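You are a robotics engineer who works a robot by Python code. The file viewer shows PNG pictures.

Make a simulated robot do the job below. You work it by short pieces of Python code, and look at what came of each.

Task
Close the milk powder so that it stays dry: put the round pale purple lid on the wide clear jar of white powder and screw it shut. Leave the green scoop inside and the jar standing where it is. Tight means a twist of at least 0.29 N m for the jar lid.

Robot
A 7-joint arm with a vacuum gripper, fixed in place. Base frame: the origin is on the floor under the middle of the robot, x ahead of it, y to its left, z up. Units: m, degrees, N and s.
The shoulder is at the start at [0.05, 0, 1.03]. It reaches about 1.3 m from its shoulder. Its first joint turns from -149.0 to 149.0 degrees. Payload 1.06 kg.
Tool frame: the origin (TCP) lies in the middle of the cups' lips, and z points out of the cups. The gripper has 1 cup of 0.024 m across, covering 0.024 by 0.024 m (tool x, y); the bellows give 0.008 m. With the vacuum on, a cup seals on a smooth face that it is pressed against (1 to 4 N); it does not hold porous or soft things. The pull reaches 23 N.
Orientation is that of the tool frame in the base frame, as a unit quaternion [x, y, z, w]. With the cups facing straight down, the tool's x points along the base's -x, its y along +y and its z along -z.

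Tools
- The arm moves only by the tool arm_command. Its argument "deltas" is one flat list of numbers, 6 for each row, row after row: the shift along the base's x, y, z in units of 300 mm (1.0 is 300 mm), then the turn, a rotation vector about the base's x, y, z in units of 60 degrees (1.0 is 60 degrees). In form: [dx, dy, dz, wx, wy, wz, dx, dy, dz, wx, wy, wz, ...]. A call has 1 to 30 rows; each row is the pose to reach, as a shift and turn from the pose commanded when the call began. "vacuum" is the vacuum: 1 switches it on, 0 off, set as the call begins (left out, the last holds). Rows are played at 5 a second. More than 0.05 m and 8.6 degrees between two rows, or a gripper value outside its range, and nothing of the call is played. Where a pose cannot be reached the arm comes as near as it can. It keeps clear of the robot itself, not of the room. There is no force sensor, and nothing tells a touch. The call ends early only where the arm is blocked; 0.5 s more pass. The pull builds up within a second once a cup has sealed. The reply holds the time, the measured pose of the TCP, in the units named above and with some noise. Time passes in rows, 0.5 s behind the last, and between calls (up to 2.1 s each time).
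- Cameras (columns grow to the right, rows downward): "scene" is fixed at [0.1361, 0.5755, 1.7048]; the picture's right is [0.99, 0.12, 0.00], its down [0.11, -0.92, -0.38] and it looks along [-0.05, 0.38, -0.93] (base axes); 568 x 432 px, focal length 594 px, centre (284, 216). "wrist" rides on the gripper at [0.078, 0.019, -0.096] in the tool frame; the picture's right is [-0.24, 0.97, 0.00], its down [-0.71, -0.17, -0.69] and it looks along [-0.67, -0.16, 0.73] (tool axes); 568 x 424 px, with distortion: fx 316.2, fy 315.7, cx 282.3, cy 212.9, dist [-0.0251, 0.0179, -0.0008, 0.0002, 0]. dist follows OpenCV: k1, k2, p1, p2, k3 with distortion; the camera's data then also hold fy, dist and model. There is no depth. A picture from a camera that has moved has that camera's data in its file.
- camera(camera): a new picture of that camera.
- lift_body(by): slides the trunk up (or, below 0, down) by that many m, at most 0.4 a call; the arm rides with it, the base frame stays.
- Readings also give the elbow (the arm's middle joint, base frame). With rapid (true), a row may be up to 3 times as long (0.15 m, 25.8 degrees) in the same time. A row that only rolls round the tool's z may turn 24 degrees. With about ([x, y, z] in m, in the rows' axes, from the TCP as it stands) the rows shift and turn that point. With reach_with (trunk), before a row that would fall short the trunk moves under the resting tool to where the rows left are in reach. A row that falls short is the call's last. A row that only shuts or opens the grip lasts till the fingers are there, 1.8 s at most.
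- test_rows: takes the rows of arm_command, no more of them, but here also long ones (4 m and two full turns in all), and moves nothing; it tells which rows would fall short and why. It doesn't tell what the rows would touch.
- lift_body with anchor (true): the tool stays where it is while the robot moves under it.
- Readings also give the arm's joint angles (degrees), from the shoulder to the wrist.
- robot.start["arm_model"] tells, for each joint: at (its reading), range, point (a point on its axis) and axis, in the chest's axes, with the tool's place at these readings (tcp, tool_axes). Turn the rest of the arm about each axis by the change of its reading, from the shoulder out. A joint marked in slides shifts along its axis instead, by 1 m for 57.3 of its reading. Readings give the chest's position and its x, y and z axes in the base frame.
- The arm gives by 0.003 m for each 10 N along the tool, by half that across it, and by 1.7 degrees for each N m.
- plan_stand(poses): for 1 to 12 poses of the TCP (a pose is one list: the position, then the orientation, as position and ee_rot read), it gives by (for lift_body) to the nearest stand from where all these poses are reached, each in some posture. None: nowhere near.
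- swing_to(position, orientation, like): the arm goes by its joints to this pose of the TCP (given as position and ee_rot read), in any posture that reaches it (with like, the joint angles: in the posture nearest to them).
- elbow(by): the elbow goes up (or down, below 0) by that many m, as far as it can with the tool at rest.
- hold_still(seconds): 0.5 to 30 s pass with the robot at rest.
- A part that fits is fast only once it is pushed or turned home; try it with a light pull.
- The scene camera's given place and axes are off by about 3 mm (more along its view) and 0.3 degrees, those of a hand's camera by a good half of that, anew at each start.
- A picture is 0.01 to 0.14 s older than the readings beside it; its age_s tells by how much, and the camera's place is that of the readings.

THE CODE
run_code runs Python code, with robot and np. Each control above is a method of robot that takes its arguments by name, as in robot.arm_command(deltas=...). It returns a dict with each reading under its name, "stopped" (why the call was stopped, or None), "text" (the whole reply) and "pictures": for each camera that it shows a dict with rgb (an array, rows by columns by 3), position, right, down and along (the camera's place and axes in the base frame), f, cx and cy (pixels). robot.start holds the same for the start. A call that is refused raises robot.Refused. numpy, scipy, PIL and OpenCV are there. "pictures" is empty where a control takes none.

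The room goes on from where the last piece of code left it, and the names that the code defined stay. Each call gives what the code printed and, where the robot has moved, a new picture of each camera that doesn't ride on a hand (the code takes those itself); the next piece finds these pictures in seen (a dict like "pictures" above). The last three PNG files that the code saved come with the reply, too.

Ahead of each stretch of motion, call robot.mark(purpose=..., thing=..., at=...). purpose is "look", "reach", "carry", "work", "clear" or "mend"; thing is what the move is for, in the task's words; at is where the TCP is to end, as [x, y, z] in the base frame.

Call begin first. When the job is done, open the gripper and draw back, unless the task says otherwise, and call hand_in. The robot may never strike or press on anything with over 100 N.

Request:
begin()

```text
The code runs in /workdir/runs/start0.
time: 0.0
position: [-0.0274, 0.7277, 1.1006]
ee_rot: [0.001, 1.0, 0.0, 0.0]
joint angles: [-96.0, 109.9, 8.8, 8.3, 0.0, -109.9, 96.0]
elbow: [-0.0154, 0.6366, 1.2589]
trunk travel left (down, up): [-0.525, 0.185]
chest position: [-0.0001, 0.0004, 1.0294]
chest axes: [[1.0, 0.0, 0.0], [0.0, 1.0, -0.0002], [0.0, 0.0002, 1.0]]
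at 0 s; pictures: scene
```

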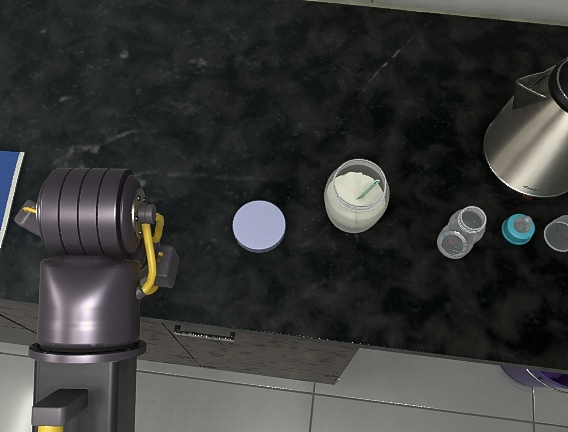

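```python
import json
from PIL import Image
def show(d,ind=0):
    for k,v in d.items():
        if k=='rgb': print(' '*ind,k,v.shape)
        elif isinstance(v,dict):
            print(' '*ind,k); show(v,ind+2)
        else: print(' '*ind,k,v)
show(robot.start)
w=robot.camera(camera='wrist'); show(w)
s=robot.camera(camera='scene')
Image.fromarray(w['pictures']['wrist']['rgb']).resize((1136,848),Image.BICUBIC).save('w.png')
im=Image.fromarray(s['pictures']['scene']['rgb'])
im.crop((210,130,420,280)).resize((1260,900),Image.BICUBIC).save('s.png')
print([m for m in dir(robot) if not m.startswith('_')])
```

```text
stopped None
 text time: 0.0
position: [-0.0274, 0.7277, 1.1006]
ee_rot: [0.001, 1.0, 0.0, 0.0]
joint angles: [-96.0, 109.9, 8.8, 8.3, 0.0, -109.9, 96.0]
elbow: [-0.0154, 0.6366, 1.2589]
trunk travel left (down, up): [-0.525, 0.185]
chest position: [-0.0001, 0.0004, 1.0294]
chest axes: [[1.0, 0.0, 0.0], [0.0, 1.0, -0.0002], [0.0, 0.0002, 1.0]]
 time 0.0
 position [-0.0274, 0.7277, 1.1006]
 ee_rot [0.001, 1.0, 0.0, 0.0]
 joint angles [-96.0, 109.9, 8.8, 8.3, 0.0, -109.9, 96.0]
 elbow [-0.0154, 0.6366, 1.2589]
 trunk travel left (down, up) [-0.525, 0.185]
 chest position [-0.0001, 0.0004, 1.0294]
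 chest axes [[1.0, 0.0, 0.0], [0.0, 1.0, -0.0002], [0.0, 0.0002, 1.0]]
 pictures
   scene
     position [0.1361 0.5755 1.7048]
     right [0.9924 0.1235 0.    ]
     down [ 0.1143 -0.9184 -0.3787]
     along [-0.0467  0.3758 -0.9255]
     f 593.5
     cx 284.0
     cy 216.0
     age_s 0.041
     rgb (432, 568, 3)
   wrist
     position [-0.104   0.7469  1.1966]
     right [0.2332 0.9725 0.0017]
     down [ 0.7074 -0.1708  0.6859]
     along [ 0.6673 -0.1587 -0.7277]
     f 316.2
     cx 282.3
     cy 212.9
     fy 315.7
     dist [-0.0251  0.0179 -0.0008  0.0002  0.    ]
     model radial
     age_s 0.038
     rgb (424, 568, 3)
 arm_model
   at [-95.99, 109.88, 8.75, 8.34, 0.0, -109.88, 95.99]
   range [[-147.0, 147.0], [38.0, 138.0], [0.0, 18.0], [0.0, 18.0], [-164.0, 164.0], [-115.0, 115.0], [-172.0, 172.0]]
   point [[0.05, -0.0002, -0.1299], [0.05, -0.0002, 0.0001], [-0.0003, 0.4793, 0.1745], [-0.0166, 0.6342, 0.2309], [-0.0166, 0.6342, 0.2309], [-0.0264, 0.7277, 0.2649], [-0.0264, 0.7277, 0.1999]]
   axis [[0.0, 0.0002, -1.0], [0.9945, 0.1044, 0.0], [-0.0982, 0.9352, 0.3403], [-0.0982, 0.9352, 0.3403], [-0.0982, 0.9352, 0.3403], [0.9945, 0.1044, 0.0], [0.0, 0.0002, -1.0]]
   slides [False, False, True, True, False, False, False]
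   tcp [-0.0264, 0.7277, 0.0719]
   tool_axes [[-1.0, 0.0, 0.0], [0.0, 1.0, 0.0002], [0.0, 0.0002, -1.0]]
 stopped None
 text taken
 taken 
 pictures
   wrist
     position [-0.104   0.7469  1.1966]
     right [0.2332 0.9725 0.0017]
     down [ 0.7074 -0.1708  0.6859]
     along [ 0.6673 -0.1587 -0.7277]
     f 316.2
     cx 282.3
     cy 212.9
     fy 315.7
     dist [-0.0251  0.0179 -0.0008  0.0002  0.    ]
     model radial
     age_s 0.038
     rgb (424, 568, 3)
['Refused', 'start']
at 0 s; pictures: w.png, s.png
```

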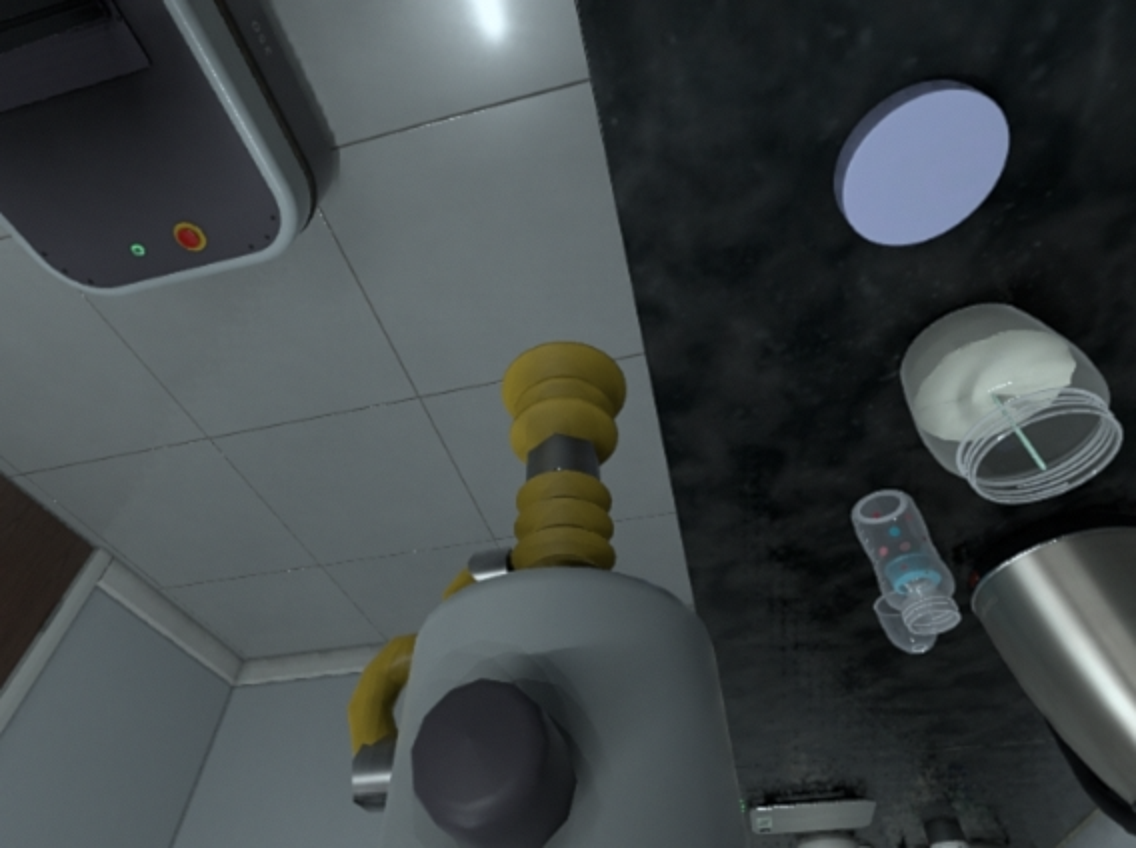

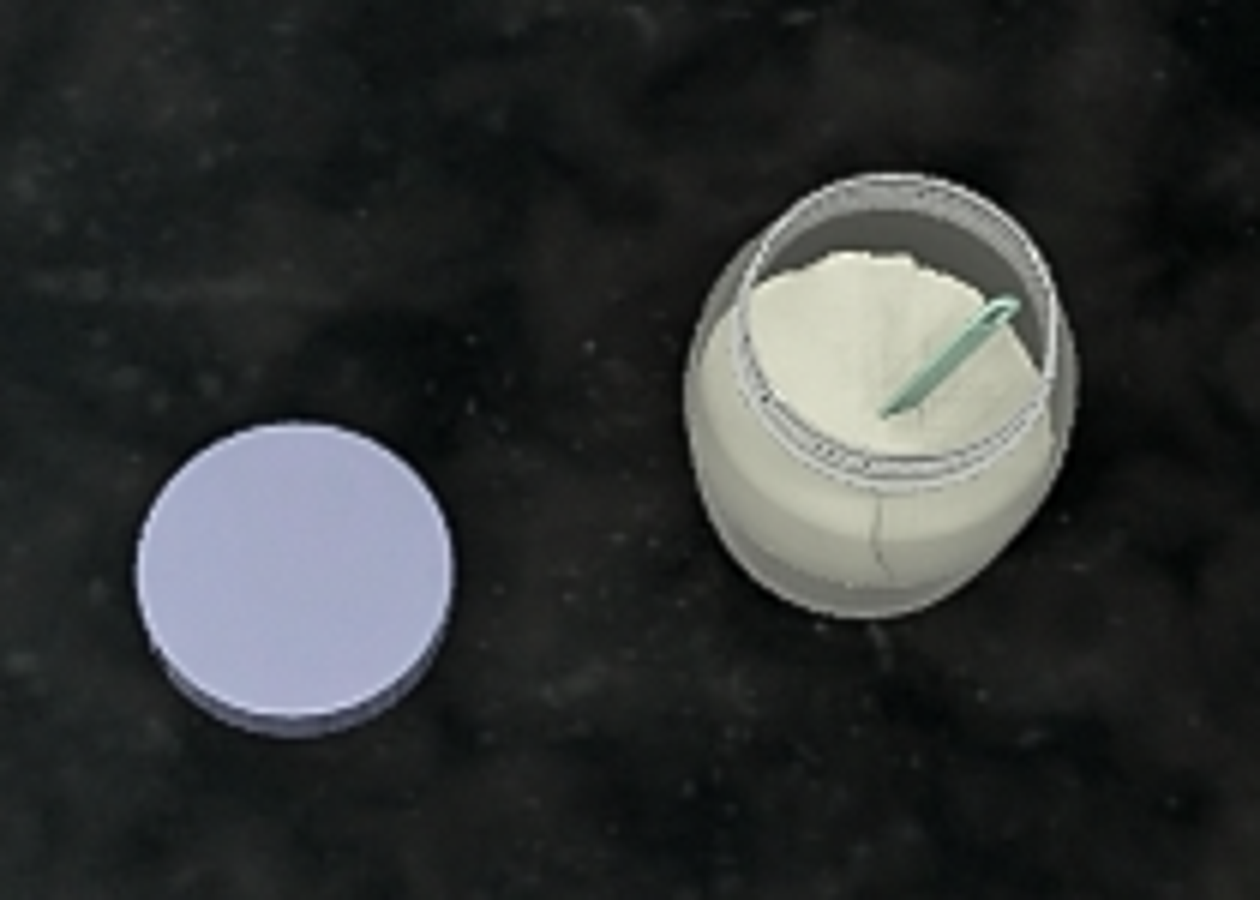

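```python
import cv2
from scipy.optimize import least_squares
from scipy.ndimage import map_coordinates
from scipy.spatial.transform import Rotation as Rot
def grab(cam,n=8):
    ps=[robot.camera(camera=cam)['pictures'][cam] for _ in range(n)]
    c=dict(ps[0]); c['rgb']=np.mean([p['rgb'].astype(float) for p in ps],0)
    for k in ['position','right','down','along']: c[k]=np.mean([np.array(p[k],float) for p in ps],0)
    return c
def proj(c,P):
    P=np.atleast_2d(P)-c['position']
    z=P@c['along']; x=P@c['right']/z; y=P@c['down']/z
    if 'dist' in c:
        k1,k2,p1,p2,k3=c['dist']; r2=x*x+y*y; g=1+k1*r2+k2*r2**2+k3*r2**3
        x,y=x*g+2*p1*x*y+p2*(r2+2*x*x), y*g+p1*(r2+2*y*y)+2*p2*x*y
    return np.stack([c['cx']+c['f']*x,c['cy']+c.get('fy',c['f'])*y],1)
def ray(c,uv):
    uv=np.atleast_2d(np.array(uv,float))
    K=np.array([[c['f'],0,c['cx']],[0,c.get('fy',c['f']),c['cy']],[0,0,1]])
    n=cv2.undistortPoints(uv[:,None,:],K,np.array(c.get('dist',np.zeros(5)),float))[:,0]
    d=n[:,:1]*c['right']+n[:,1:]*c['down']+c['along']
    return d/np.linalg.norm(d,axis=1,keepdims=True)
def tri(obs):
    A=np.zeros((3,3));b=np.zeros(3)
    for c,uv in obs:
        d=ray(c,uv)[0];M=np.eye(3)-np.outer(d,d);A+=M;b+=M@c['position']
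    p=np.linalg.solve(A,b)
    return p,[np.round(proj(c,p)[0]-uv,2) for c,uv in obs]
def circ(x,y,z,r,n=120):
    t=np.linspace(0,2*np.pi,n,endpoint=False)
    return np.stack([x+r*np.cos(t),y+r*np.sin(t),z+0*t],1)
def crop(c,box,k,name,curves=(),gain=1.0):
    x0,y0,x1,y1=box
    im=np.clip(c['rgb'][y0:y1,x0:x1]*gain,0,255).astype(np.uint8)
    im=cv2.resize(im,None,fx=k,fy=k,interpolation=cv2.INTER_CUBIC)
    cols=[(255,0,0),(0,255,0),(255,255,0),(0,255,255),(255,0,255),(255,128,0)]
    for i,P in enumerate(curves):
        uv=proj(c,P) if P.shape[1]==3 else P
        for u,v in uv: cv2.circle(im,(int(round((u-x0+.5)*k-.5)),int(round((v-y0+.5)*k-.5))),1,cols[i%6],-1)
    if name: Image.fromarray(im).save(name)
    return im
S0=grab('scene');W0=grab('wrist')
print(np.abs(S0['rgb']-s['pictures']['scene']['rgb']).mean(), W0['position'])
print('lid',tri([(S0,(259.0,224.5)),(W0,(463,83))]))
print('rim',tri([(S0,(359.3,182.5)),(W0,(521,229))]))
print('scoop',tri([(S0,(378.5,180)),(W0,(522,234))]))
crop(S0,(315,150,400,240),12,'s.png');crop(W0,(440,140,568,260),9,'w.png',gain=1.3)
```

```text
0.6467541989980004 [-0.104   0.7469  1.1966]
lid (array([0.05833902, 0.89602471, 0.87384659]), [array([ 0.02, -0.91]), array([-1.53,  0.28])])
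rim (array([0.19574364, 0.94079212, 0.96152852]), [array([-0.03, -0.56]), array([-0.88,  0.03])])
scoop (array([0.2234658 , 0.95559467, 0.94718013]), [array([-0.07, -0.87]), array([-1.31,  0.02])])
at 0 s; pictures: s.png, w.png
```

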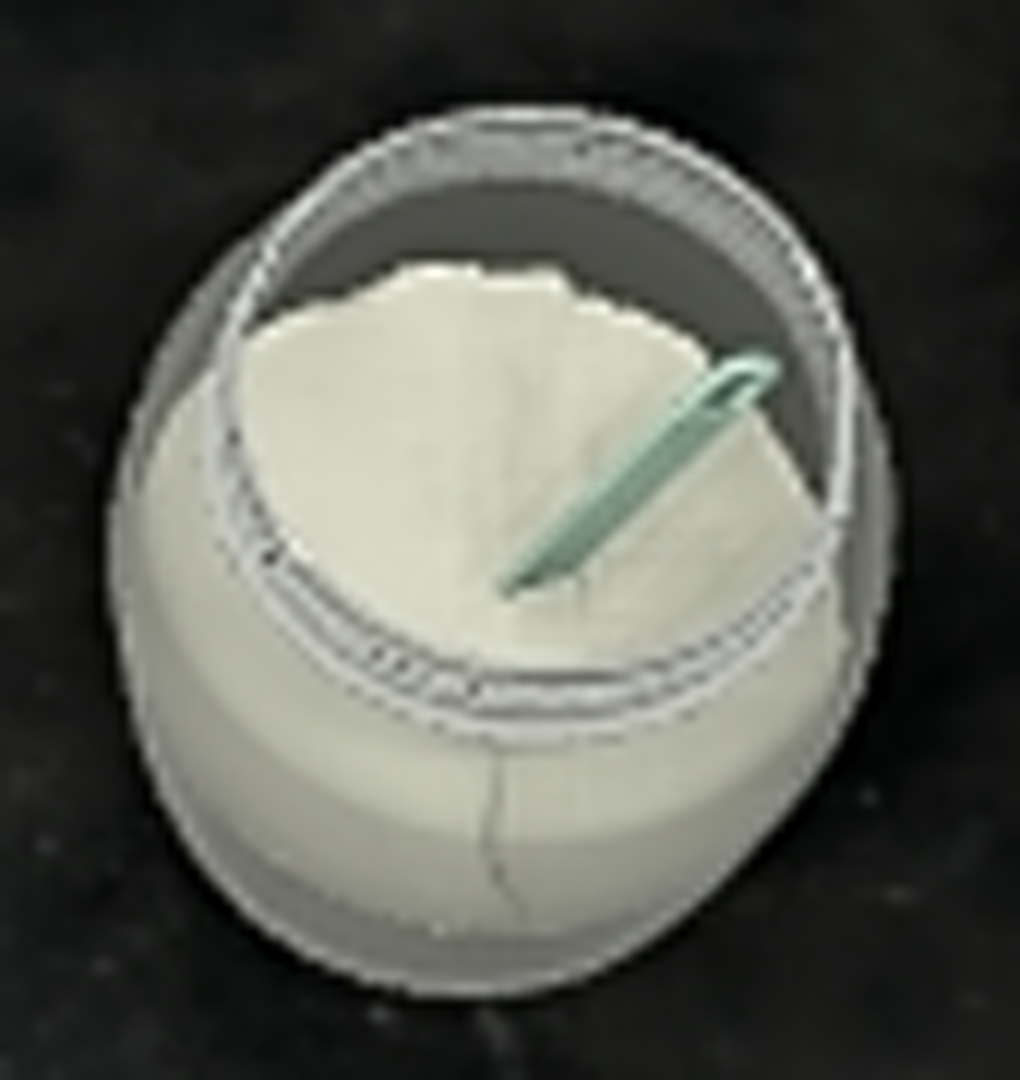

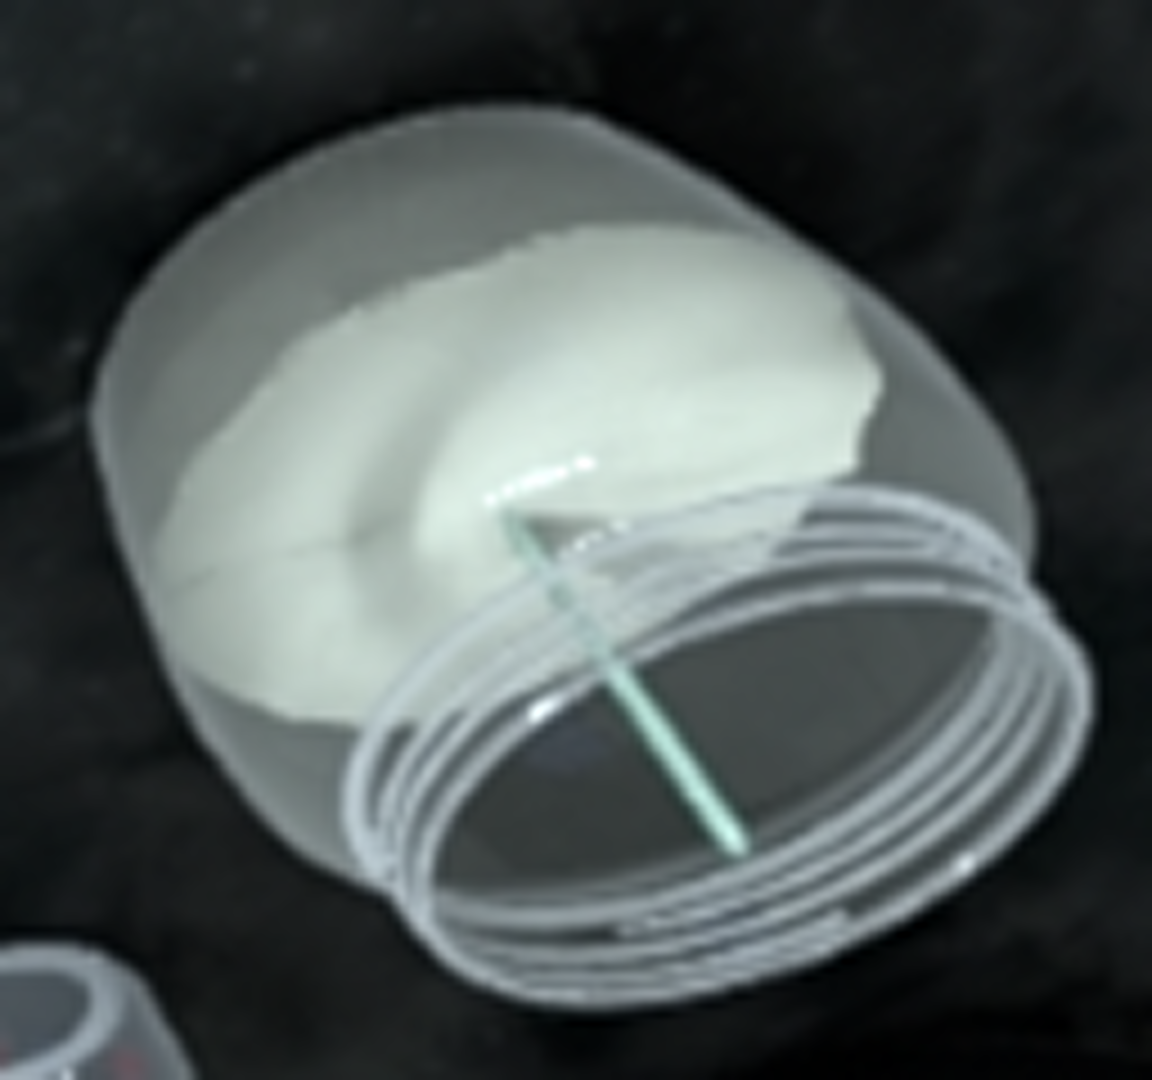

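```python
def edges(c,P,w=3.0,chan=None,mode='fall',step=0.1):
    uv=proj(c,P); t=np.roll(uv,-1,0)-np.roll(uv,1,0); n=np.stack([t[:,1],-t[:,0]],1); n/=np.linalg.norm(n,axis=1,keepdims=True)
    if np.mean(np.sum(n*(uv-uv.mean(0)),1))<0: n=-n
    g=c['rgb'].mean(2) if chan is None else c['rgb']@np.array(chan)
    ss=np.arange(-w,w+1e-6,step); out=[];st=[]
    for p,nn in zip(uv,n):
        q=p+ss[:,None]*nn
        v=map_coordinates(g,[q[:,1],q[:,0]],order=3,mode='nearest',prefilter=True) if False else map_coordinates(gf(c,chan),[q[:,1],q[:,0]],order=3,mode='nearest',prefilter=False)
        d={'fall':-np.gradient(v)/step,'rise':np.gradient(v)/step,'ridge':v}[mode]
        i=np.argmax(d); out.append(q[i]); st.append(d[i] if 0<i<len(ss)-1 else 0)
    return np.array(out),np.array(st)
from scipy.ndimage import spline_filter
def gf(c,chan):
    key='gf'+str(chan)
    if key not in c: c[key]=spline_filter(c['rgb'].mean(2) if chan is None else c['rgb']@np.array(chan),3,mode='nearest')
    return c[key]
def cres(c,pts,p):
    uv=proj(c,circ(*p,n=720)); 
    D=np.linalg.norm(pts[:,None]-uv[None],axis=2); i=D.argmin(1)
    t=uv[(i+1)%720]-uv[i-1]; n=np.stack([t[:,1],-t[:,0]],1); n/=np.linalg.norm(n,axis=1,keepdims=True)
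    return np.sum((pts-uv[i])*n,1)
def fitc(obs,p0,fix={}):
    free=[i for i in range(4) if i not in fix]
    def full(q):
        p=np.array(p0,float); p[free]=q
        for k,v in fix.items(): p[k]=v
        return p
    r=least_squares(lambda q:np.concatenate([cres(c,pts,full(q)) for c,pts in obs]),np.array(p0,float)[free],loss='soft_l1',f_scale=0.3,diff_step=None,x_scale=0.001)
    p=full(r.x)
    return p,[round(float(np.sqrt(np.mean(cres(c,pts,p)**2))),2) for c,pts in obs]
p=[0.0583,0.896,0.874,0.0395]
for it in range(3):
    ob=[]
    for c in (S0,W0):
        e,st=edges(c,circ(*p),w=3 if it<2 else 2); ob.append((c,e[st>5]))
    p,r=fitc(ob,p); print(p,r)
lid0=p; lidobs=ob
for z in (0.868,0.872,0.876):
    for o in ob: print(z,fitc([o],p,{2:z}))
a=crop(S0,(225,190,295,260),10,None,[circ(*p),ob[0][1]]); b=crop(W0,(410,35,510,135),7,None,[circ(*p),ob[1][1]])
Image.fromarray(np.hstack([a,b])).save('a.png')
q=[0.1957,0.9408,0.9615,0.0355]
for it in range(3):
    ob=[]
    for c in (S0,W0):
        e,st=edges(c,circ(*q),w=1.5,mode='ridge'); ob.append((c,e[st>5]))
    q,r=fitc(ob,q); print(q,r)
rim0=q;rimobs=ob
a=crop(S0,(320,150,400,230),10,None,[circ(*q),ob[0][1]]); b=crop(W0,(468,170,568,270),8,None,[circ(*q),ob[1][1]])
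Image.fromarray(np.hstack([a,b])).save('b.png')
```

```text
[0.05838237 0.8930286  0.88022719 0.03911901] [0.3, 0.54]
[0.0583868  0.89297651 0.88035083 0.03906964] [0.31, 0.2]
[0.05840392 0.89299885 0.88031731 0.03907678] [0.24, 0.19]
0.868 (array([0.05722876, 0.89739843, 0.868     , 0.0398744 ]), [0.13])
0.868 (array([0.0647203 , 0.89882224, 0.868     , 0.0405051 ]), [0.15])
0.872 (array([0.05760577, 0.89585972, 0.872     , 0.0396838 ]), [0.13])
0.872 (array([0.0626665 , 0.89697292, 0.872     , 0.04001204]), [0.15])
0.876 (array([0.05798279, 0.89432101, 0.876     , 0.03949319]), [0.13])
0.876 (array([0.06061269, 0.89512359, 0.876     , 0.03951898]), [0.15])
[0.1961666  0.94197625 0.96152831 0.03524645] [0.41, 0.47]
[0.19637215 0.9422331  0.96139756 0.03519043] [0.49, 0.24]
[0.19642545 0.94227632 0.96134405 0.03518259] [0.49, 0.26]
at 0 s; pictures: a.png, b.png
```

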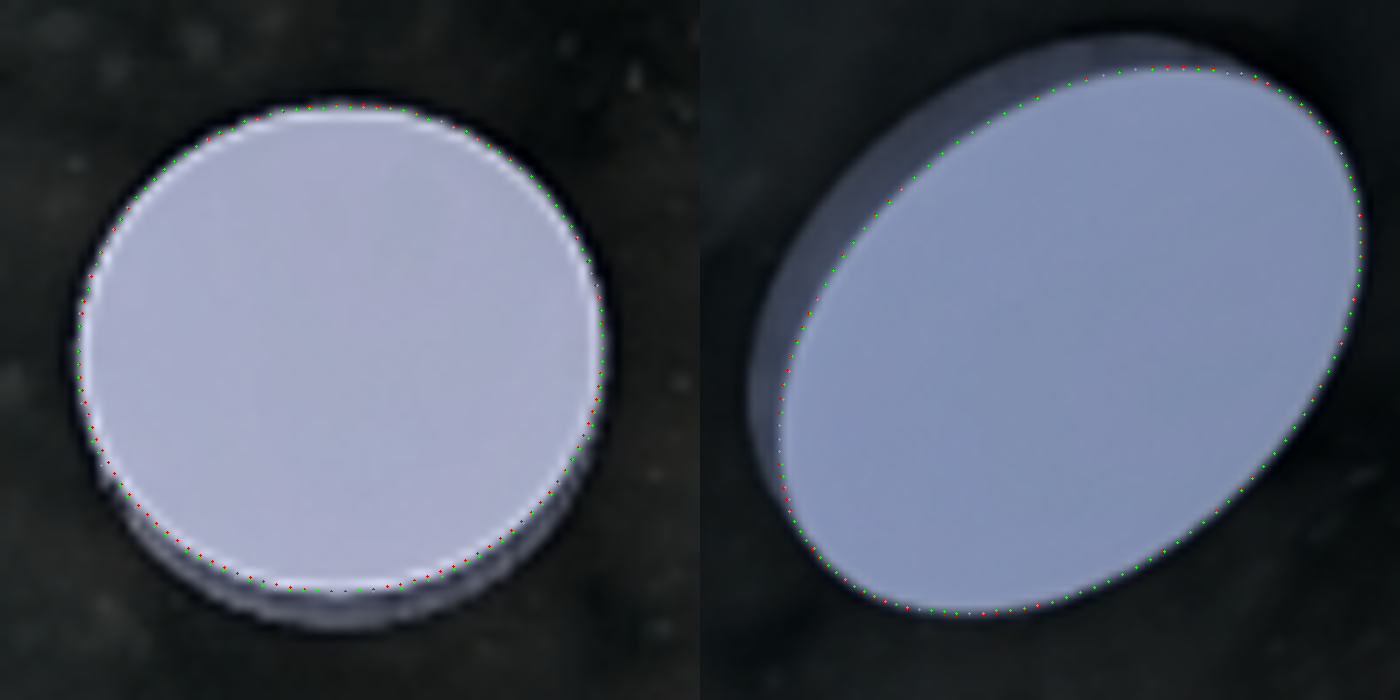

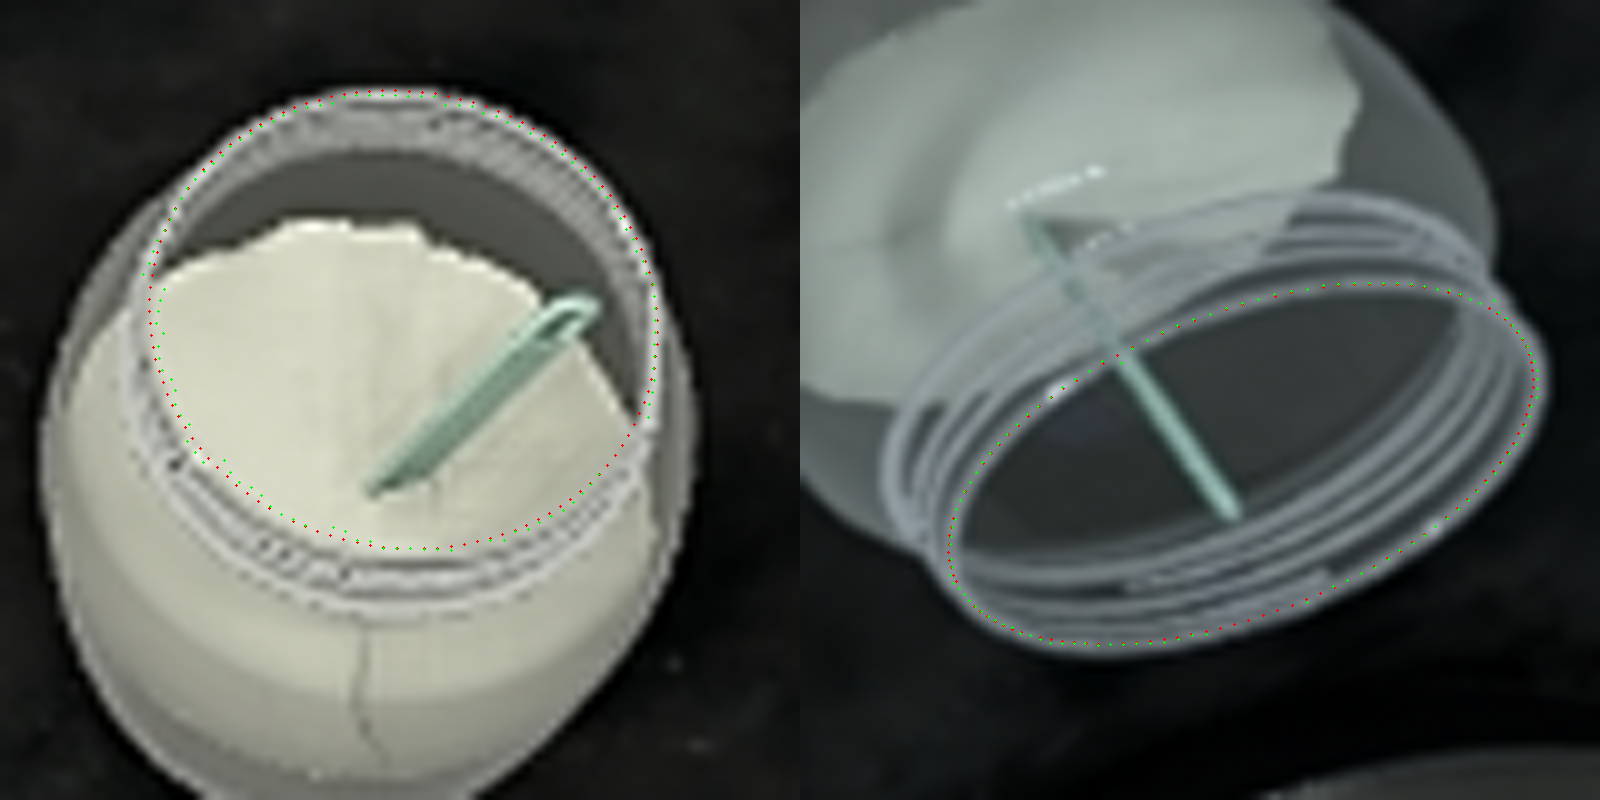

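```python
cmd={'p':np.array([-0.0264,0.7277,1.1010]),'psi':0.0}
log=[]
def rows_for(wps):
    out=[]
    for w in wps:
        out+=list((np.array(w[:3])-cmd['p'])/0.3)+[0,0,(w[3]-cmd['psi'])/60]
    return [float(x) for x in out]
def yaw_of(q):
    R=Rot.from_quat(q).as_matrix()
    return np.degrees(np.arctan2(-R[1,0],-R[0,0])),np.degrees(R[:2,2])
def wrap(a): return (a+180)%360-180
def rep(r):
    y,t=yaw_of(r['ee_rot'])
    print('t',r['time'],'stopped',r['stopped'],'pos',r['position'],'err mm',np.round((np.array(r['position'])-cmd['p'])*1000,1),'psi cmd',round(cmd['psi'],2),'yaw err',round(wrap(y-cmd['psi']),2),'tilt',np.round(t,2),'q',r['joint angles'],'chest',r['chest position'][2])
def go(wps,**kw):
    r=robot.arm_command(deltas=rows_for(wps),**kw)
    cmd['p']=np.array(wps[-1][:3],float);cmd['psi']=float(wps[-1][3])
    log.append((dict(cmd),r)); rep(r)
    if r['stopped']: print(r['text'])
    return r
def line(to,n,ease=True):
    a=np.r_[cmd['p'],cmd['psi']];b=np.array(to,float)
    s=np.arange(1,n+1)/n
    if ease: s=0.5*s+0.5*(3*s*s-2*s**3)
    return [a+(b-a)*x for x in s]
t=robot.test_rows(deltas=rows_for([[0.03,0.838,1.0,50],[0.058,0.893,0.88,120],[0.07,0.9,1.0,170],[0.196,0.942,0.99,248],[0.196,0.942,0.965,248],[0.196,0.942,0.965,130],[0.196,0.942,0.965,10],[0.196,0.942,0.965,-88]]))
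print(t['text'])
def onz(c,uv,z):
    d=ray(c,uv)[0]; return c['position']+d*(z-c['position'][2])/d[2]
for z in (0.95,1.0,1.05,1.1): print('spout',z,onz(S0,(516,80),z),'kettle edge',onz(S0,(485,145),z))
for z in (1.15,1.2,1.25): print('box',z,onz(S0,(178,255),z)-cmd['p'],'cam',onz(S0,(15,220),z)-cmd['p'])
crop(S0,(0,140,200,340),5,'a.png',gain=1.4);crop(S0,(400,30,568,280),4,'b.png',gain=1.4);
```

```text
every row is in reach
spout 0.95 [0.41961651 1.14653704 0.95      ] kettle edge [0.372541   1.02784434 0.95      ]
spout 1.0 [0.40083561 1.10870999 1.        ] kettle edge [0.35687851 0.99787982 1.        ]
spout 1.05 [0.3820547  1.07088295 1.05      ] kettle edge [0.34121601 0.96791531 1.05      ]
spout 1.1 [0.3632738  1.03305591 1.1       ] kettle edge [0.32555352 0.93795079 1.1       ]
box 1.15 [0.03615418 0.01907204 0.049     ] cam [-0.133852    0.03529432  0.049     ]
box 1.2 [0.04754079 0.00363657 0.099     ] cam [-0.10714399  0.01839685  0.099     ]
box 1.25 [ 0.0589274  -0.01179891  0.149     ] cam [-0.08043599  0.00149938  0.149     ]
at 0 s; pictures: scene, a.png, b.png
```

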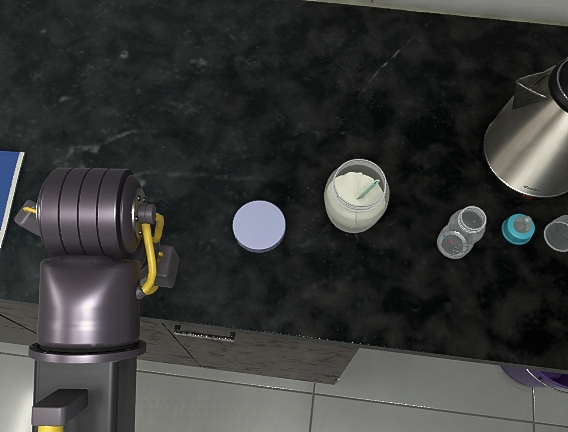

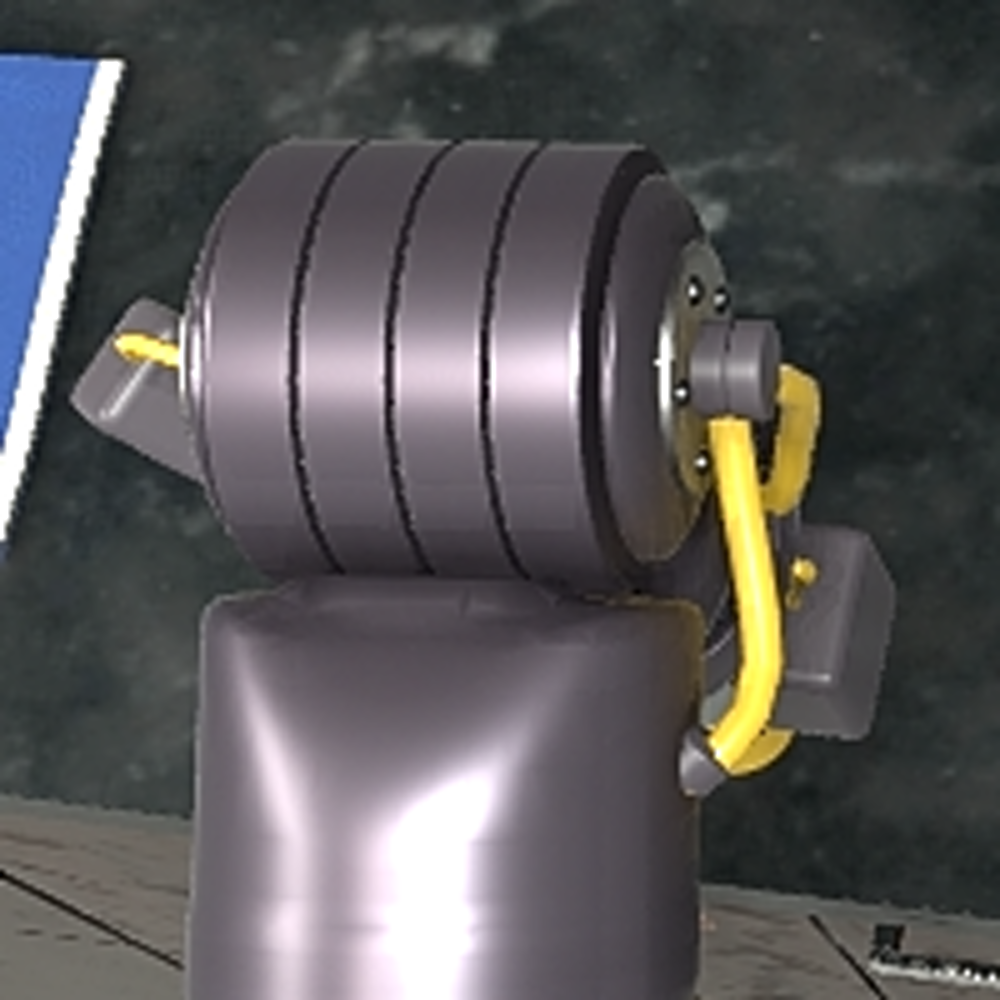

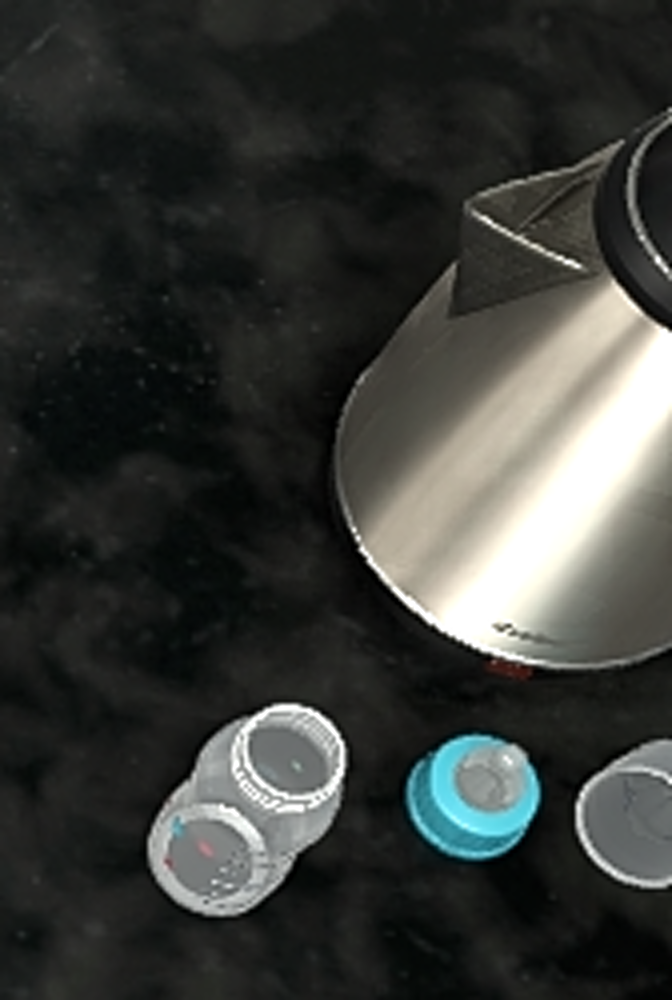

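```python
robot.mark(purpose='reach',thing='round pale purple lid',at=[0.058,0.893,0.878])
r=go(line([0.036,0.850,0.985,55],9),vacuum=0)
W1=grab('wrist');S1=grab('scene',4)
crop(W1,(0,0,568,424),2,'a.png',[circ(*lid0),circ(*rim0)],gain=1.2)
print({k:W1[k] for k in ['position','right','down','along']})
```

```text
t 2.3 stopped None pos [0.037, 0.8506, 0.9858] err mm [1.  0.6 0.8] psi cmd 55.0 yaw err 0.03 tilt [-0.05 -0.15] q [-90.9, 99.9, 11.2, 10.8, 0.1, -100.0, 36.0] chest 1.0294
{'position': array([-0.0243,  0.7983,  1.0804]), 'right': array([-0.6622,  0.7493, -0.0014]), 'down': array([0.547 , 0.4847, 0.6825]), 'along': array([ 0.5121,  0.4513, -0.7308])}
at 2 s; pictures: scene, a.png
```

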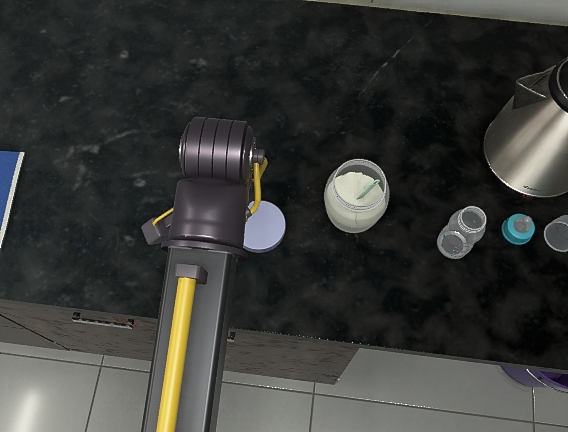

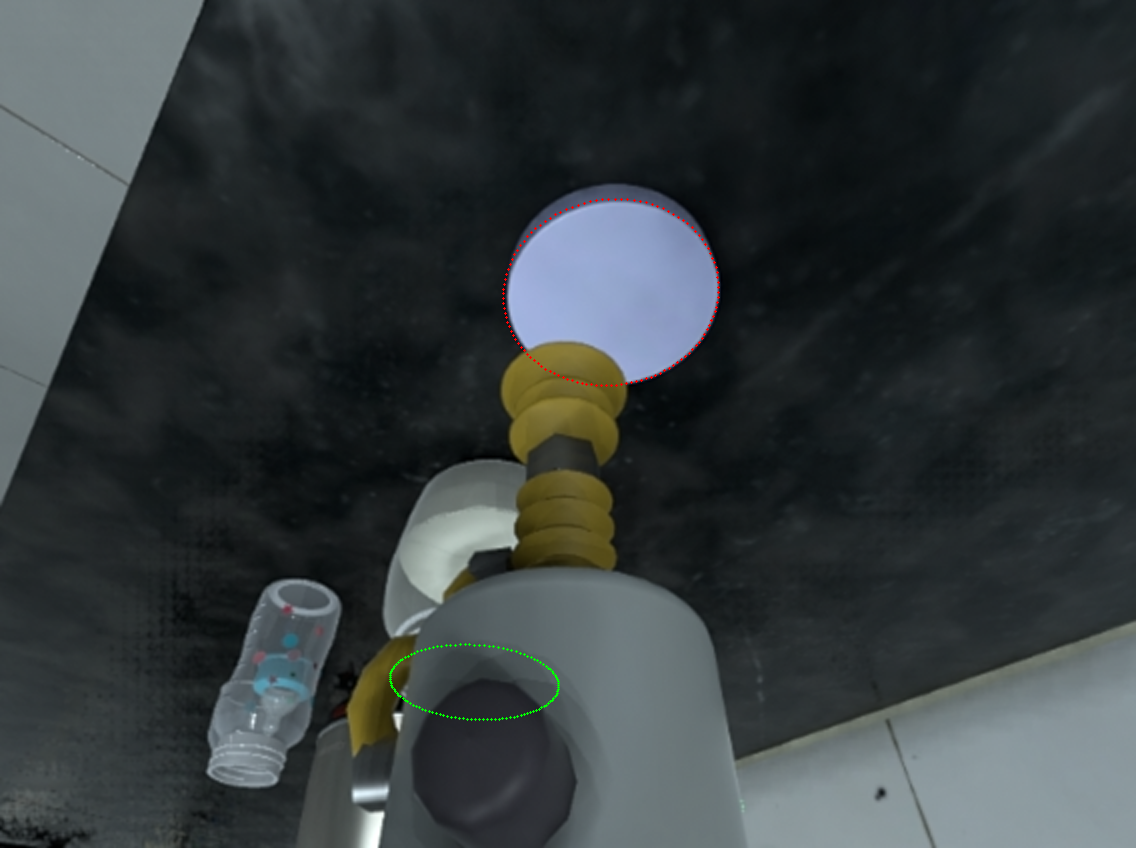

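```python
def lid_edges(c,p,w=3):
    e,st=edges(c,circ(*p),w=w)
    # drop the points next to yellow gripper parts
    rgb=c['rgb']; y=((rgb[...,0]-rgb[...,2])>12).astype(np.uint8); y=cv2.dilate(y,np.ones((9,9),np.uint8))
    ok=(st>5)&(e[:,0]>3)&(e[:,0]<564)&(e[:,1]>3)&(e[:,1]<420)
    ok[ok]&=y[e[ok,1].round().astype(int),e[ok,0].round().astype(int)]==0
    return e[ok]
e1=lid_edges(W1,lid0)
print(fitc([lidobs[1],(W1,e1)],lid0)); pl,_=fitc(lidobs+[(W1,e1)],lid0); print(pl,_)
for z in (0.872,0.876,0.88): print(fitc([(W1,e1)],lid0,{2:z}))
r=go(line([0.058,0.894,0.903,110],9))
W2=grab('wrist')
crop(W2,(0,0,568,424),2,'a.png',[circ(*pl),circ(*rim0)],gain=1.2)
print({k:W2[k] for k in ['position','right','down','along']})
```

```text
(array([0.05905746, 0.89429411, 0.87862495, 0.03894093]), [0.42, 0.51])
[0.0585344  0.8934836  0.87989917 0.03889438] [0.44, 0.24, 0.79]
(array([0.06149618, 0.89764189, 0.872     , 0.04000394]), [0.31])
(array([0.05984942, 0.89573514, 0.876     , 0.03923611]), [0.31])
(array([0.05820267, 0.89382838, 0.88      , 0.03846828]), [0.31])
t 4.5 stopped None pos [0.058, 0.8949, 0.9028] err mm [ 0.   0.9 -0.2] psi cmd 110.0 yaw err -0.05 tilt [-0.32 -0.06] q [-89.4, 94.3, 12.1, 11.7, 0.2, -94.4, -20.4] chest 1.0294
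{'position': array([0.068 , 0.8139, 0.9988]), 'right': array([-0.994 , -0.1084,  0.0058]), 'down': array([-0.0751,  0.7252,  0.6845]), 'along': array([-0.0785,  0.6801, -0.729 ])}
at 5 s; pictures: scene, a.png
```

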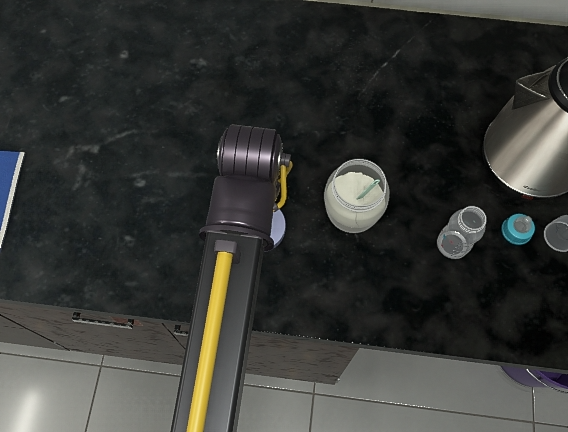

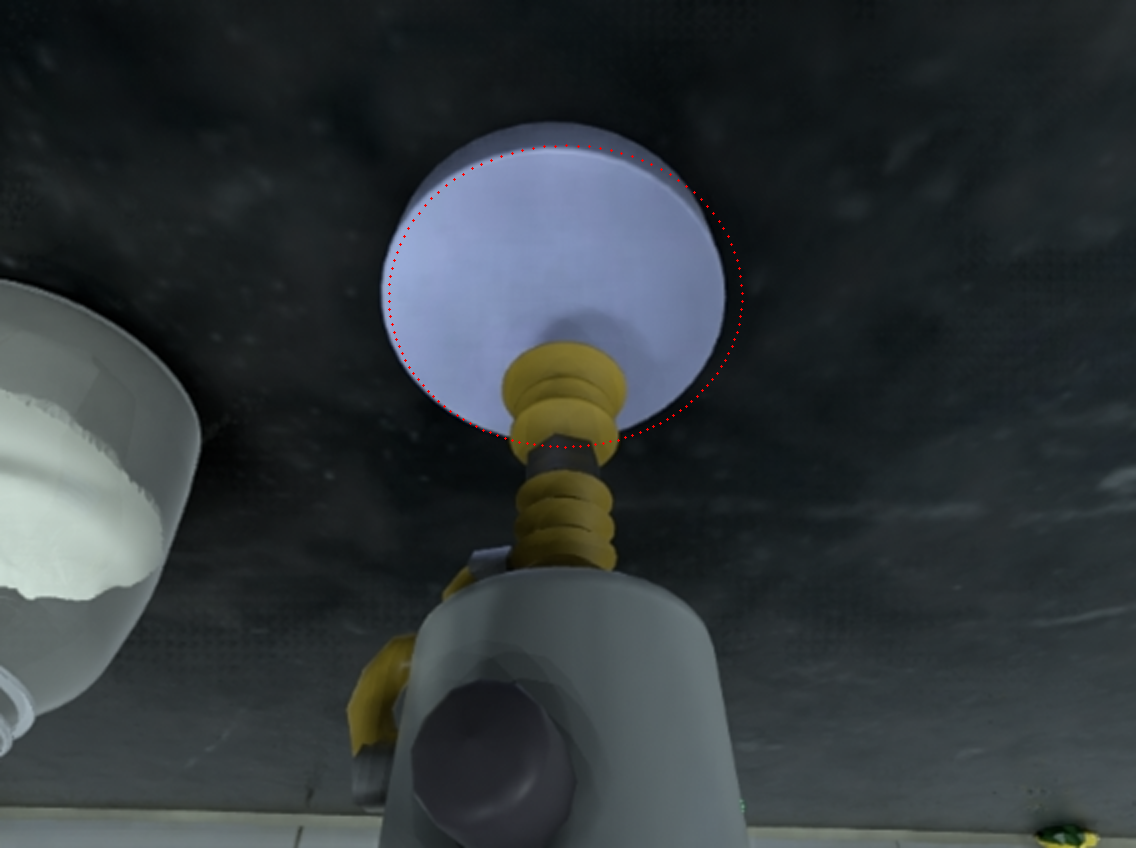

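```python
def Rcam(c): return np.stack([c['right'],c['down'],c['along']],1)
def Rtool(psi): return Rot.from_euler('z',psi,degrees=True).as_matrix()@np.diag([-1.,1,-1])
for c,r,cm in [(W0,robot.start,{'p':np.array([-0.0264,0.7277,1.1010]),'psi':0}),(W1,log[0][1],log[0][0]),(W2,log[1][1],log[1][0])]:
    R=Rot.from_quat(r['ee_rot']).as_matrix()
    print('meas',np.round(R.T@(c['position']-r['position']),4),np.round((R.T@Rcam(c)).T.ravel(),4))
    R=Rtool(cm['psi'])
    print('cmd ',np.round(R.T@(c['position']-cm['p']),4),np.round((R.T@Rcam(c)).T.ravel(),4))
print(log[1][1]['text'], log[1][1]['pictures'].keys())
e2=lid_edges(W2,[0.0615,0.895,0.876,0.039],w=5)
p2,_=fitc([(W2,e2)],lid0,{2:0.876});e2=lid_edges(W2,p2,w=2)
for z in (0.872,0.876,0.88): print(fitc([(W2,e2)],lid0,{2:z}))
tc=np.array(log[1][1]['position'])
crop(W2,(180,50,380,300),5,'a.png',[circ(*p2),e2,circ(*tc,0.012,40),np.array([tc+[0,0,h] for h in np.linspace(-0.03,0.06,19)])],gain=1.2);
```

```text
meas [ 0.0766  0.019  -0.096 ] [-0.2313  0.973  -0.0017 -0.7077 -0.1694 -0.6859 -0.6676 -0.1574  0.7277]
cmd  [ 0.0776  0.0192 -0.0956] [-0.2332  0.9725 -0.0017 -0.7074 -0.1708 -0.6859 -0.6673 -0.1587  0.7277]
meas [ 0.0782  0.0202 -0.0944] [-2.344e-01  9.721e-01 -1.000e-04 -7.089e-01 -1.710e-01 -6.843e-01
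 -6.653e-01 -1.603e-01  7.291e-01]
cmd  [ 0.0769  0.0197 -0.0954] [-0.234   0.9722  0.0014 -0.7108 -0.1701 -0.6825 -0.6634 -0.1606  0.7308]
meas [ 0.0795  0.0188 -0.096 ] [-2.373e-01  9.714e-01 -2.000e-04 -7.080e-01 -1.730e-01 -6.848e-01
 -6.654e-01 -1.623e-01  7.288e-01]
cmd  [ 0.0787  0.018  -0.0958] [-0.2381  0.9711 -0.0058 -0.7072 -0.1775 -0.6845 -0.6659 -0.1588  0.729 ]
time: 4.5
position: [0.058, 0.8949, 0.9028]
ee_rot: [0.819, -0.574, -0.002, 0.002]
joint angles: [-89.4, 94.3, 12.1, 11.7, 0.2, -94.4, -20.4]
elbow: [0.0596, 0.793, 1.0897]
joints allow a turn about the tool's z of: [190.0, -150.0]
trunk travel left (down, up): [-0.525, 0.185]
chest position: [-0.0001, 0.0004, 1.0294]
chest axes: [[1.0, 0.0, 0.0], [0.0, 1.0, -0.0002], [0.0, 0.0002, 1.0]] dict_keys([])
(array([0.06089171, 0.89817787, 0.872     , 0.0402481 ]), [0.22])
(array([0.06111594, 0.89551927, 0.876     , 0.03897845]), [0.22])
(array([0.06134018, 0.89286066, 0.88      , 0.03770879]), [0.22])
at 5 s; pictures: a.png
```

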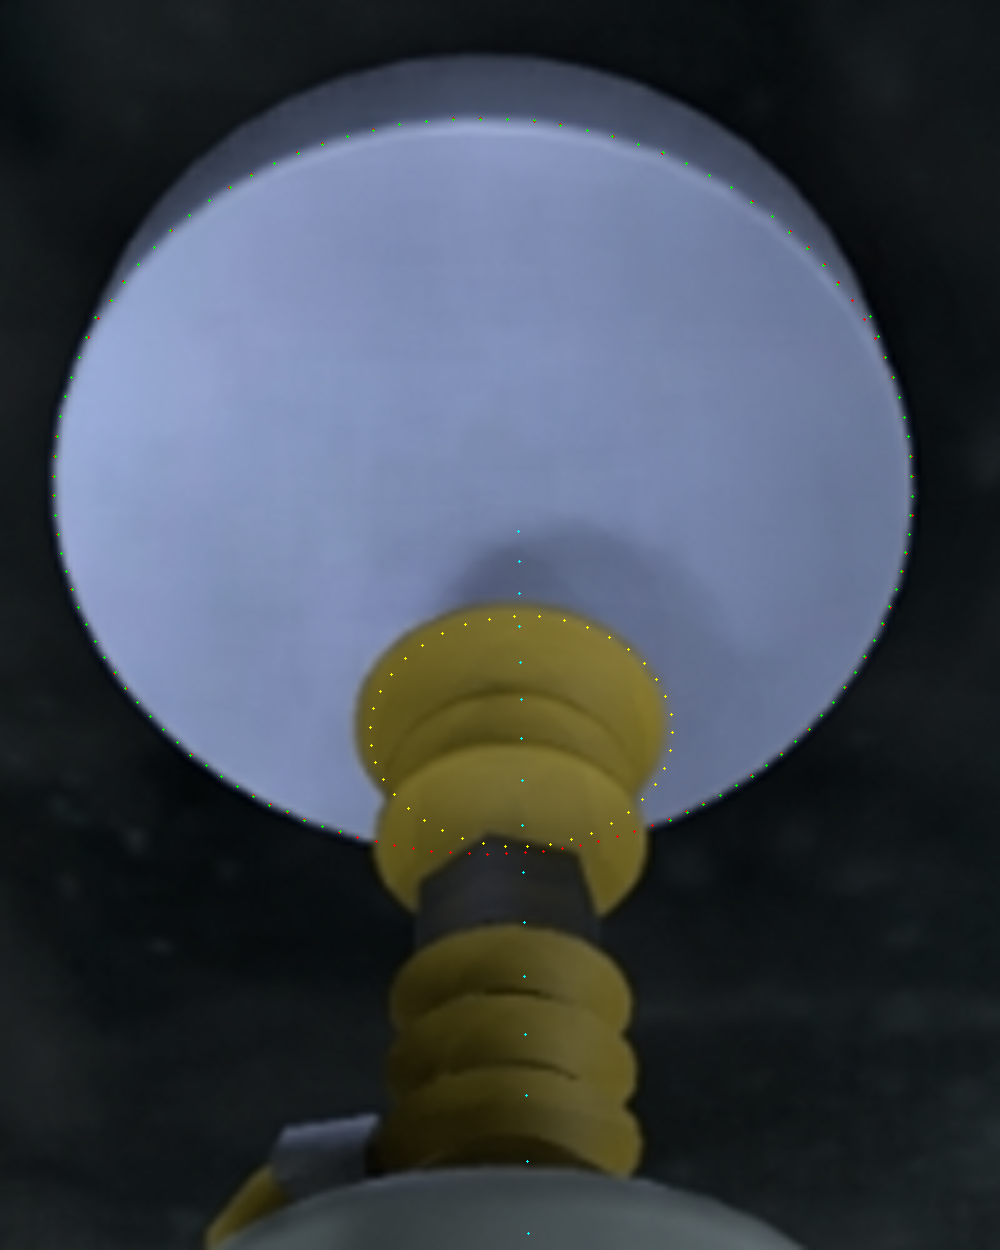

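```python
t_he=np.array([0.0780,0.0191,-0.0956])
al=np.array([-0.6658,-0.1600,0.7288]); al/=np.linalg.norm(al)
rt=np.array([-0.2360,0.9718,0.0]); rt-=al*(rt@al); rt/=np.linalg.norm(rt)
R_he=np.stack([rt,np.cross(al,rt),al],1)
def toolpose(c,r,cm,wc=1.0):
    Rc=Rcam(c)@R_he.T; U,_,V=np.linalg.svd(Rc); Rc=U@V
    pc=c['position']-Rc@t_he
    Rm=Rot.from_matrix([Rc,Rot.from_quat(r['ee_rot']).as_matrix(),Rtool(cm['psi'])]).mean([1,1,wc]).as_matrix()
    return (pc+np.array(r['position'])+wc*cm['p'])/(2+wc),Rm
def mkcam(tp,he=np.zeros(6),dv=np.zeros(6),base=None):
    p,R=tp; p=p+dv[:3]; R=Rot.from_rotvec(dv[3:]).as_matrix()@R
    Rc=R@Rot.from_rotvec(he[3:]).as_matrix()@R_he
    c={k:W0[k] for k in ['f','fy','cx','cy','dist']} if base is None else dict(base)
    c.update(position=p+R@(t_he+he[:3]),right=Rc[:,0],down=Rc[:,1],along=Rc[:,2]); return c
def mkscene(d,base=None):
    c=dict(base or S0); R=Rot.from_rotvec(d[3:]).as_matrix()@Rcam(S0)
    c.update(position=S0['position']+d[:3],right=R[:,0],down=R[:,1],along=R[:,2]); return c
TP=[toolpose(W0,robot.start,{'p':np.array([-0.0264,0.7277,1.1010]),'psi':0}),toolpose(W1,log[0][1],log[0][0]),toolpose(W2,log[1][1],log[1][0])]
print([np.round(t[0],4) for t in TP])
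ID=(np.zeros(3),Rtool(0))
cc=mkcam(ID,base=W2)
cc={k:v for k,v in cc.items() if not k.startswith('gf')}
pc=[0.0,0.001,0,0.0123]
for it in range(2):
    e,st=edges(cc,circ(*pc,n=80),w=4,chan=(0.5,0.5,-1)); ec=e[(e[:,1]<203)&(st>5)]
    pc,_=fitc([(cc,ec)],pc,{2:0}); print('cup',pc,_)
def bundle(lidv,rimv,TP,sdv=(0.0004,0.1),extra=None,nx=0,x0=None):
    n=len(TP)
    def unpack(x):
        x=x*1e-3
        return x[:4]+[0.06,0.895,0.876,0.039],x[4:8]+[0.197,0.943,0.959,0.0353],x[8:14],x[14:20],x[20]+0.012,x[21:21+6*n].reshape(n,6),x[21+6*n:]
    def f(x):
        L,J,he,sc,rc,dv,ex=unpack(x)
        cam=lambda i: mkscene(sc) if i=='s' else mkcam(TP[i],he,dv[i])
        out=[]
        for i,e in lidv: out.append(cres(cam(i),e,L)/0.3*np.sqrt(8/len(e)))
        for i,e in rimv: out.append(cres(cam(i),e,J)/0.4*np.sqrt(8/len(e)))
        out.append(cres(mkcam(ID,he),ec,[0,0,0,rc])/0.4*np.sqrt(6/len(ec)))
        if extra: out.append(extra(cam,L,J,he,ex))
        out+=[he[:3]/0.0017,he[3:]/np.radians(0.18),sc[:3]/[0.003,0.003,0.004],sc[3:]/np.radians(0.3),[(rc-0.012)/0.0003],(dv[:,:3]/sdv[0]).ravel(),(dv[:,3:]/np.radians(sdv[1])).ravel()]
        return np.concatenate(out)
    r=least_squares(f,np.zeros(21+6*n+nx),loss='soft_l1',f_scale=1.5,max_nfev=25,jac=lambda x:np.stack([(f(x+0.02*v)-f(x-0.02*v))/0.04 for v in np.eye(len(x))],1))
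    sd=np.sqrt(np.diag(np.linalg.pinv(r.jac.T@r.jac)))
    L,J,he,sc,rc,dv,ex=unpack(r.x)
    print('cost',round(r.cost,1),'\nlid',np.round(L,4),np.round(sd[:4],2),'\nrim',np.round(J,4),np.round(sd[4:8],2),'\nhe',np.round(he[:3]*1e3,2),np.round(np.degrees(he[3:]),2),'sc',np.round(sc[:3]*1e3,2),np.round(np.degrees(sc[3:]),2),'rc',rc,'\ndv',np.round(dv*1e3,1),'ex',np.round(ex*1e3,2))
    return L,J,he,sc,dv,ex
lidv=[('s',lidobs[0][1]),(0,lidobs[1][1]),(1,e1),(2,e2)]
es=rimobs[0][1]; es=es[es[:,1]<183]
rimv=[('s',es),(0,rimobs[1][1])]
L,J,he,sc,dv,_=bundle(lidv,rimv,TP)
```

```text
[array([-0.0265,  0.7278,  1.1009]), array([0.0363, 0.8505, 0.9851]), array([0.0584, 0.8942, 0.903 ])]
cup [2.60297369e-04 4.42505690e-05 0.00000000e+00 1.22295072e-02] [0.1]
cup [2.60768194e-04 4.63122966e-05 0.00000000e+00 1.22309807e-02] [0.09]
cost 14.4 
lid [0.0605 0.8966 0.8741 0.0398] [0.36 0.6  0.93 0.15] 
rim [0.1996 0.945  0.9585 0.0357] [0.92 1.05 1.12 0.21] 
he [ 0.8  -0.02 -0.82] [-0.1   0.03  0.02] sc [ 0.46 -0.5   3.53] [ 0.06 -0.2   0.08] rc 0.01230972503376378 
dv [[ 0.1  0.1 -0.   0.1  0.1 -0.3]
 [-0.1  0.2 -0.2  0.2  0.4  0.2]
 [ 0.1 -0.3  0.1 -0.  -0.1 -0. ]] ex []
at 5 s; pictures: none, as the robot has not moved
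```

```python
robot.mark(purpose='reach',thing='round pale purple lid',at=[0.0603,0.8963,0.870])
r=go([[0.0592,0.8952,0.896,116],[0.0601,0.8961,0.887,122],[0.0603,0.8963,0.880,125],[0.0603,0.8963,0.875,125],[0.0603,0.8963,0.872,125],[0.0603,0.8963,0.870,125],[0.0603,0.8963,0.870,125]],vacuum=1)
print(r['text'])
W3=grab('wrist');TP.append(toolpose(W3,r,cmd));print(TP[-1][0])
c=mkcam(TP[3],he,base=W3)
crop(c,(150,40,420,320),4,'a.png',[circ(*L)],gain=1.2);
```

```text
t 6.1 stopped None pos [0.059, 0.8963, 0.8752] err mm [-1.3  0.   5.2] psi cmd 125.0 yaw err -0.03 tilt [-0.05 -0.1 ] q [-89.3, 92.4, 12.2, 11.8, 0.1, -92.5, -35.6] chest 1.0298
time: 6.1
position: [0.059, 0.8963, 0.8752]
ee_rot: [0.887, -0.462, 0.0, 0.001]
joint angles: [-89.3, 92.4, 12.2, 11.8, 0.1, -92.5, -35.6]
elbow: [0.0588, 0.7981, 1.0629]
joints allow a turn about the tool's z of: [200.0, -130.0]
trunk travel left (down, up): [-0.525, 0.185]
chest position: [-0.0005, -0.001, 1.0298]
chest axes: [[1.0, -0.0001, 0.0001], [0.0001, 1.0, 0.0009], [-0.0001, -0.0009, 1.0]]
[0.05972296 0.8964647  0.87378225]
at 6 s; pictures: scene, a.png
```

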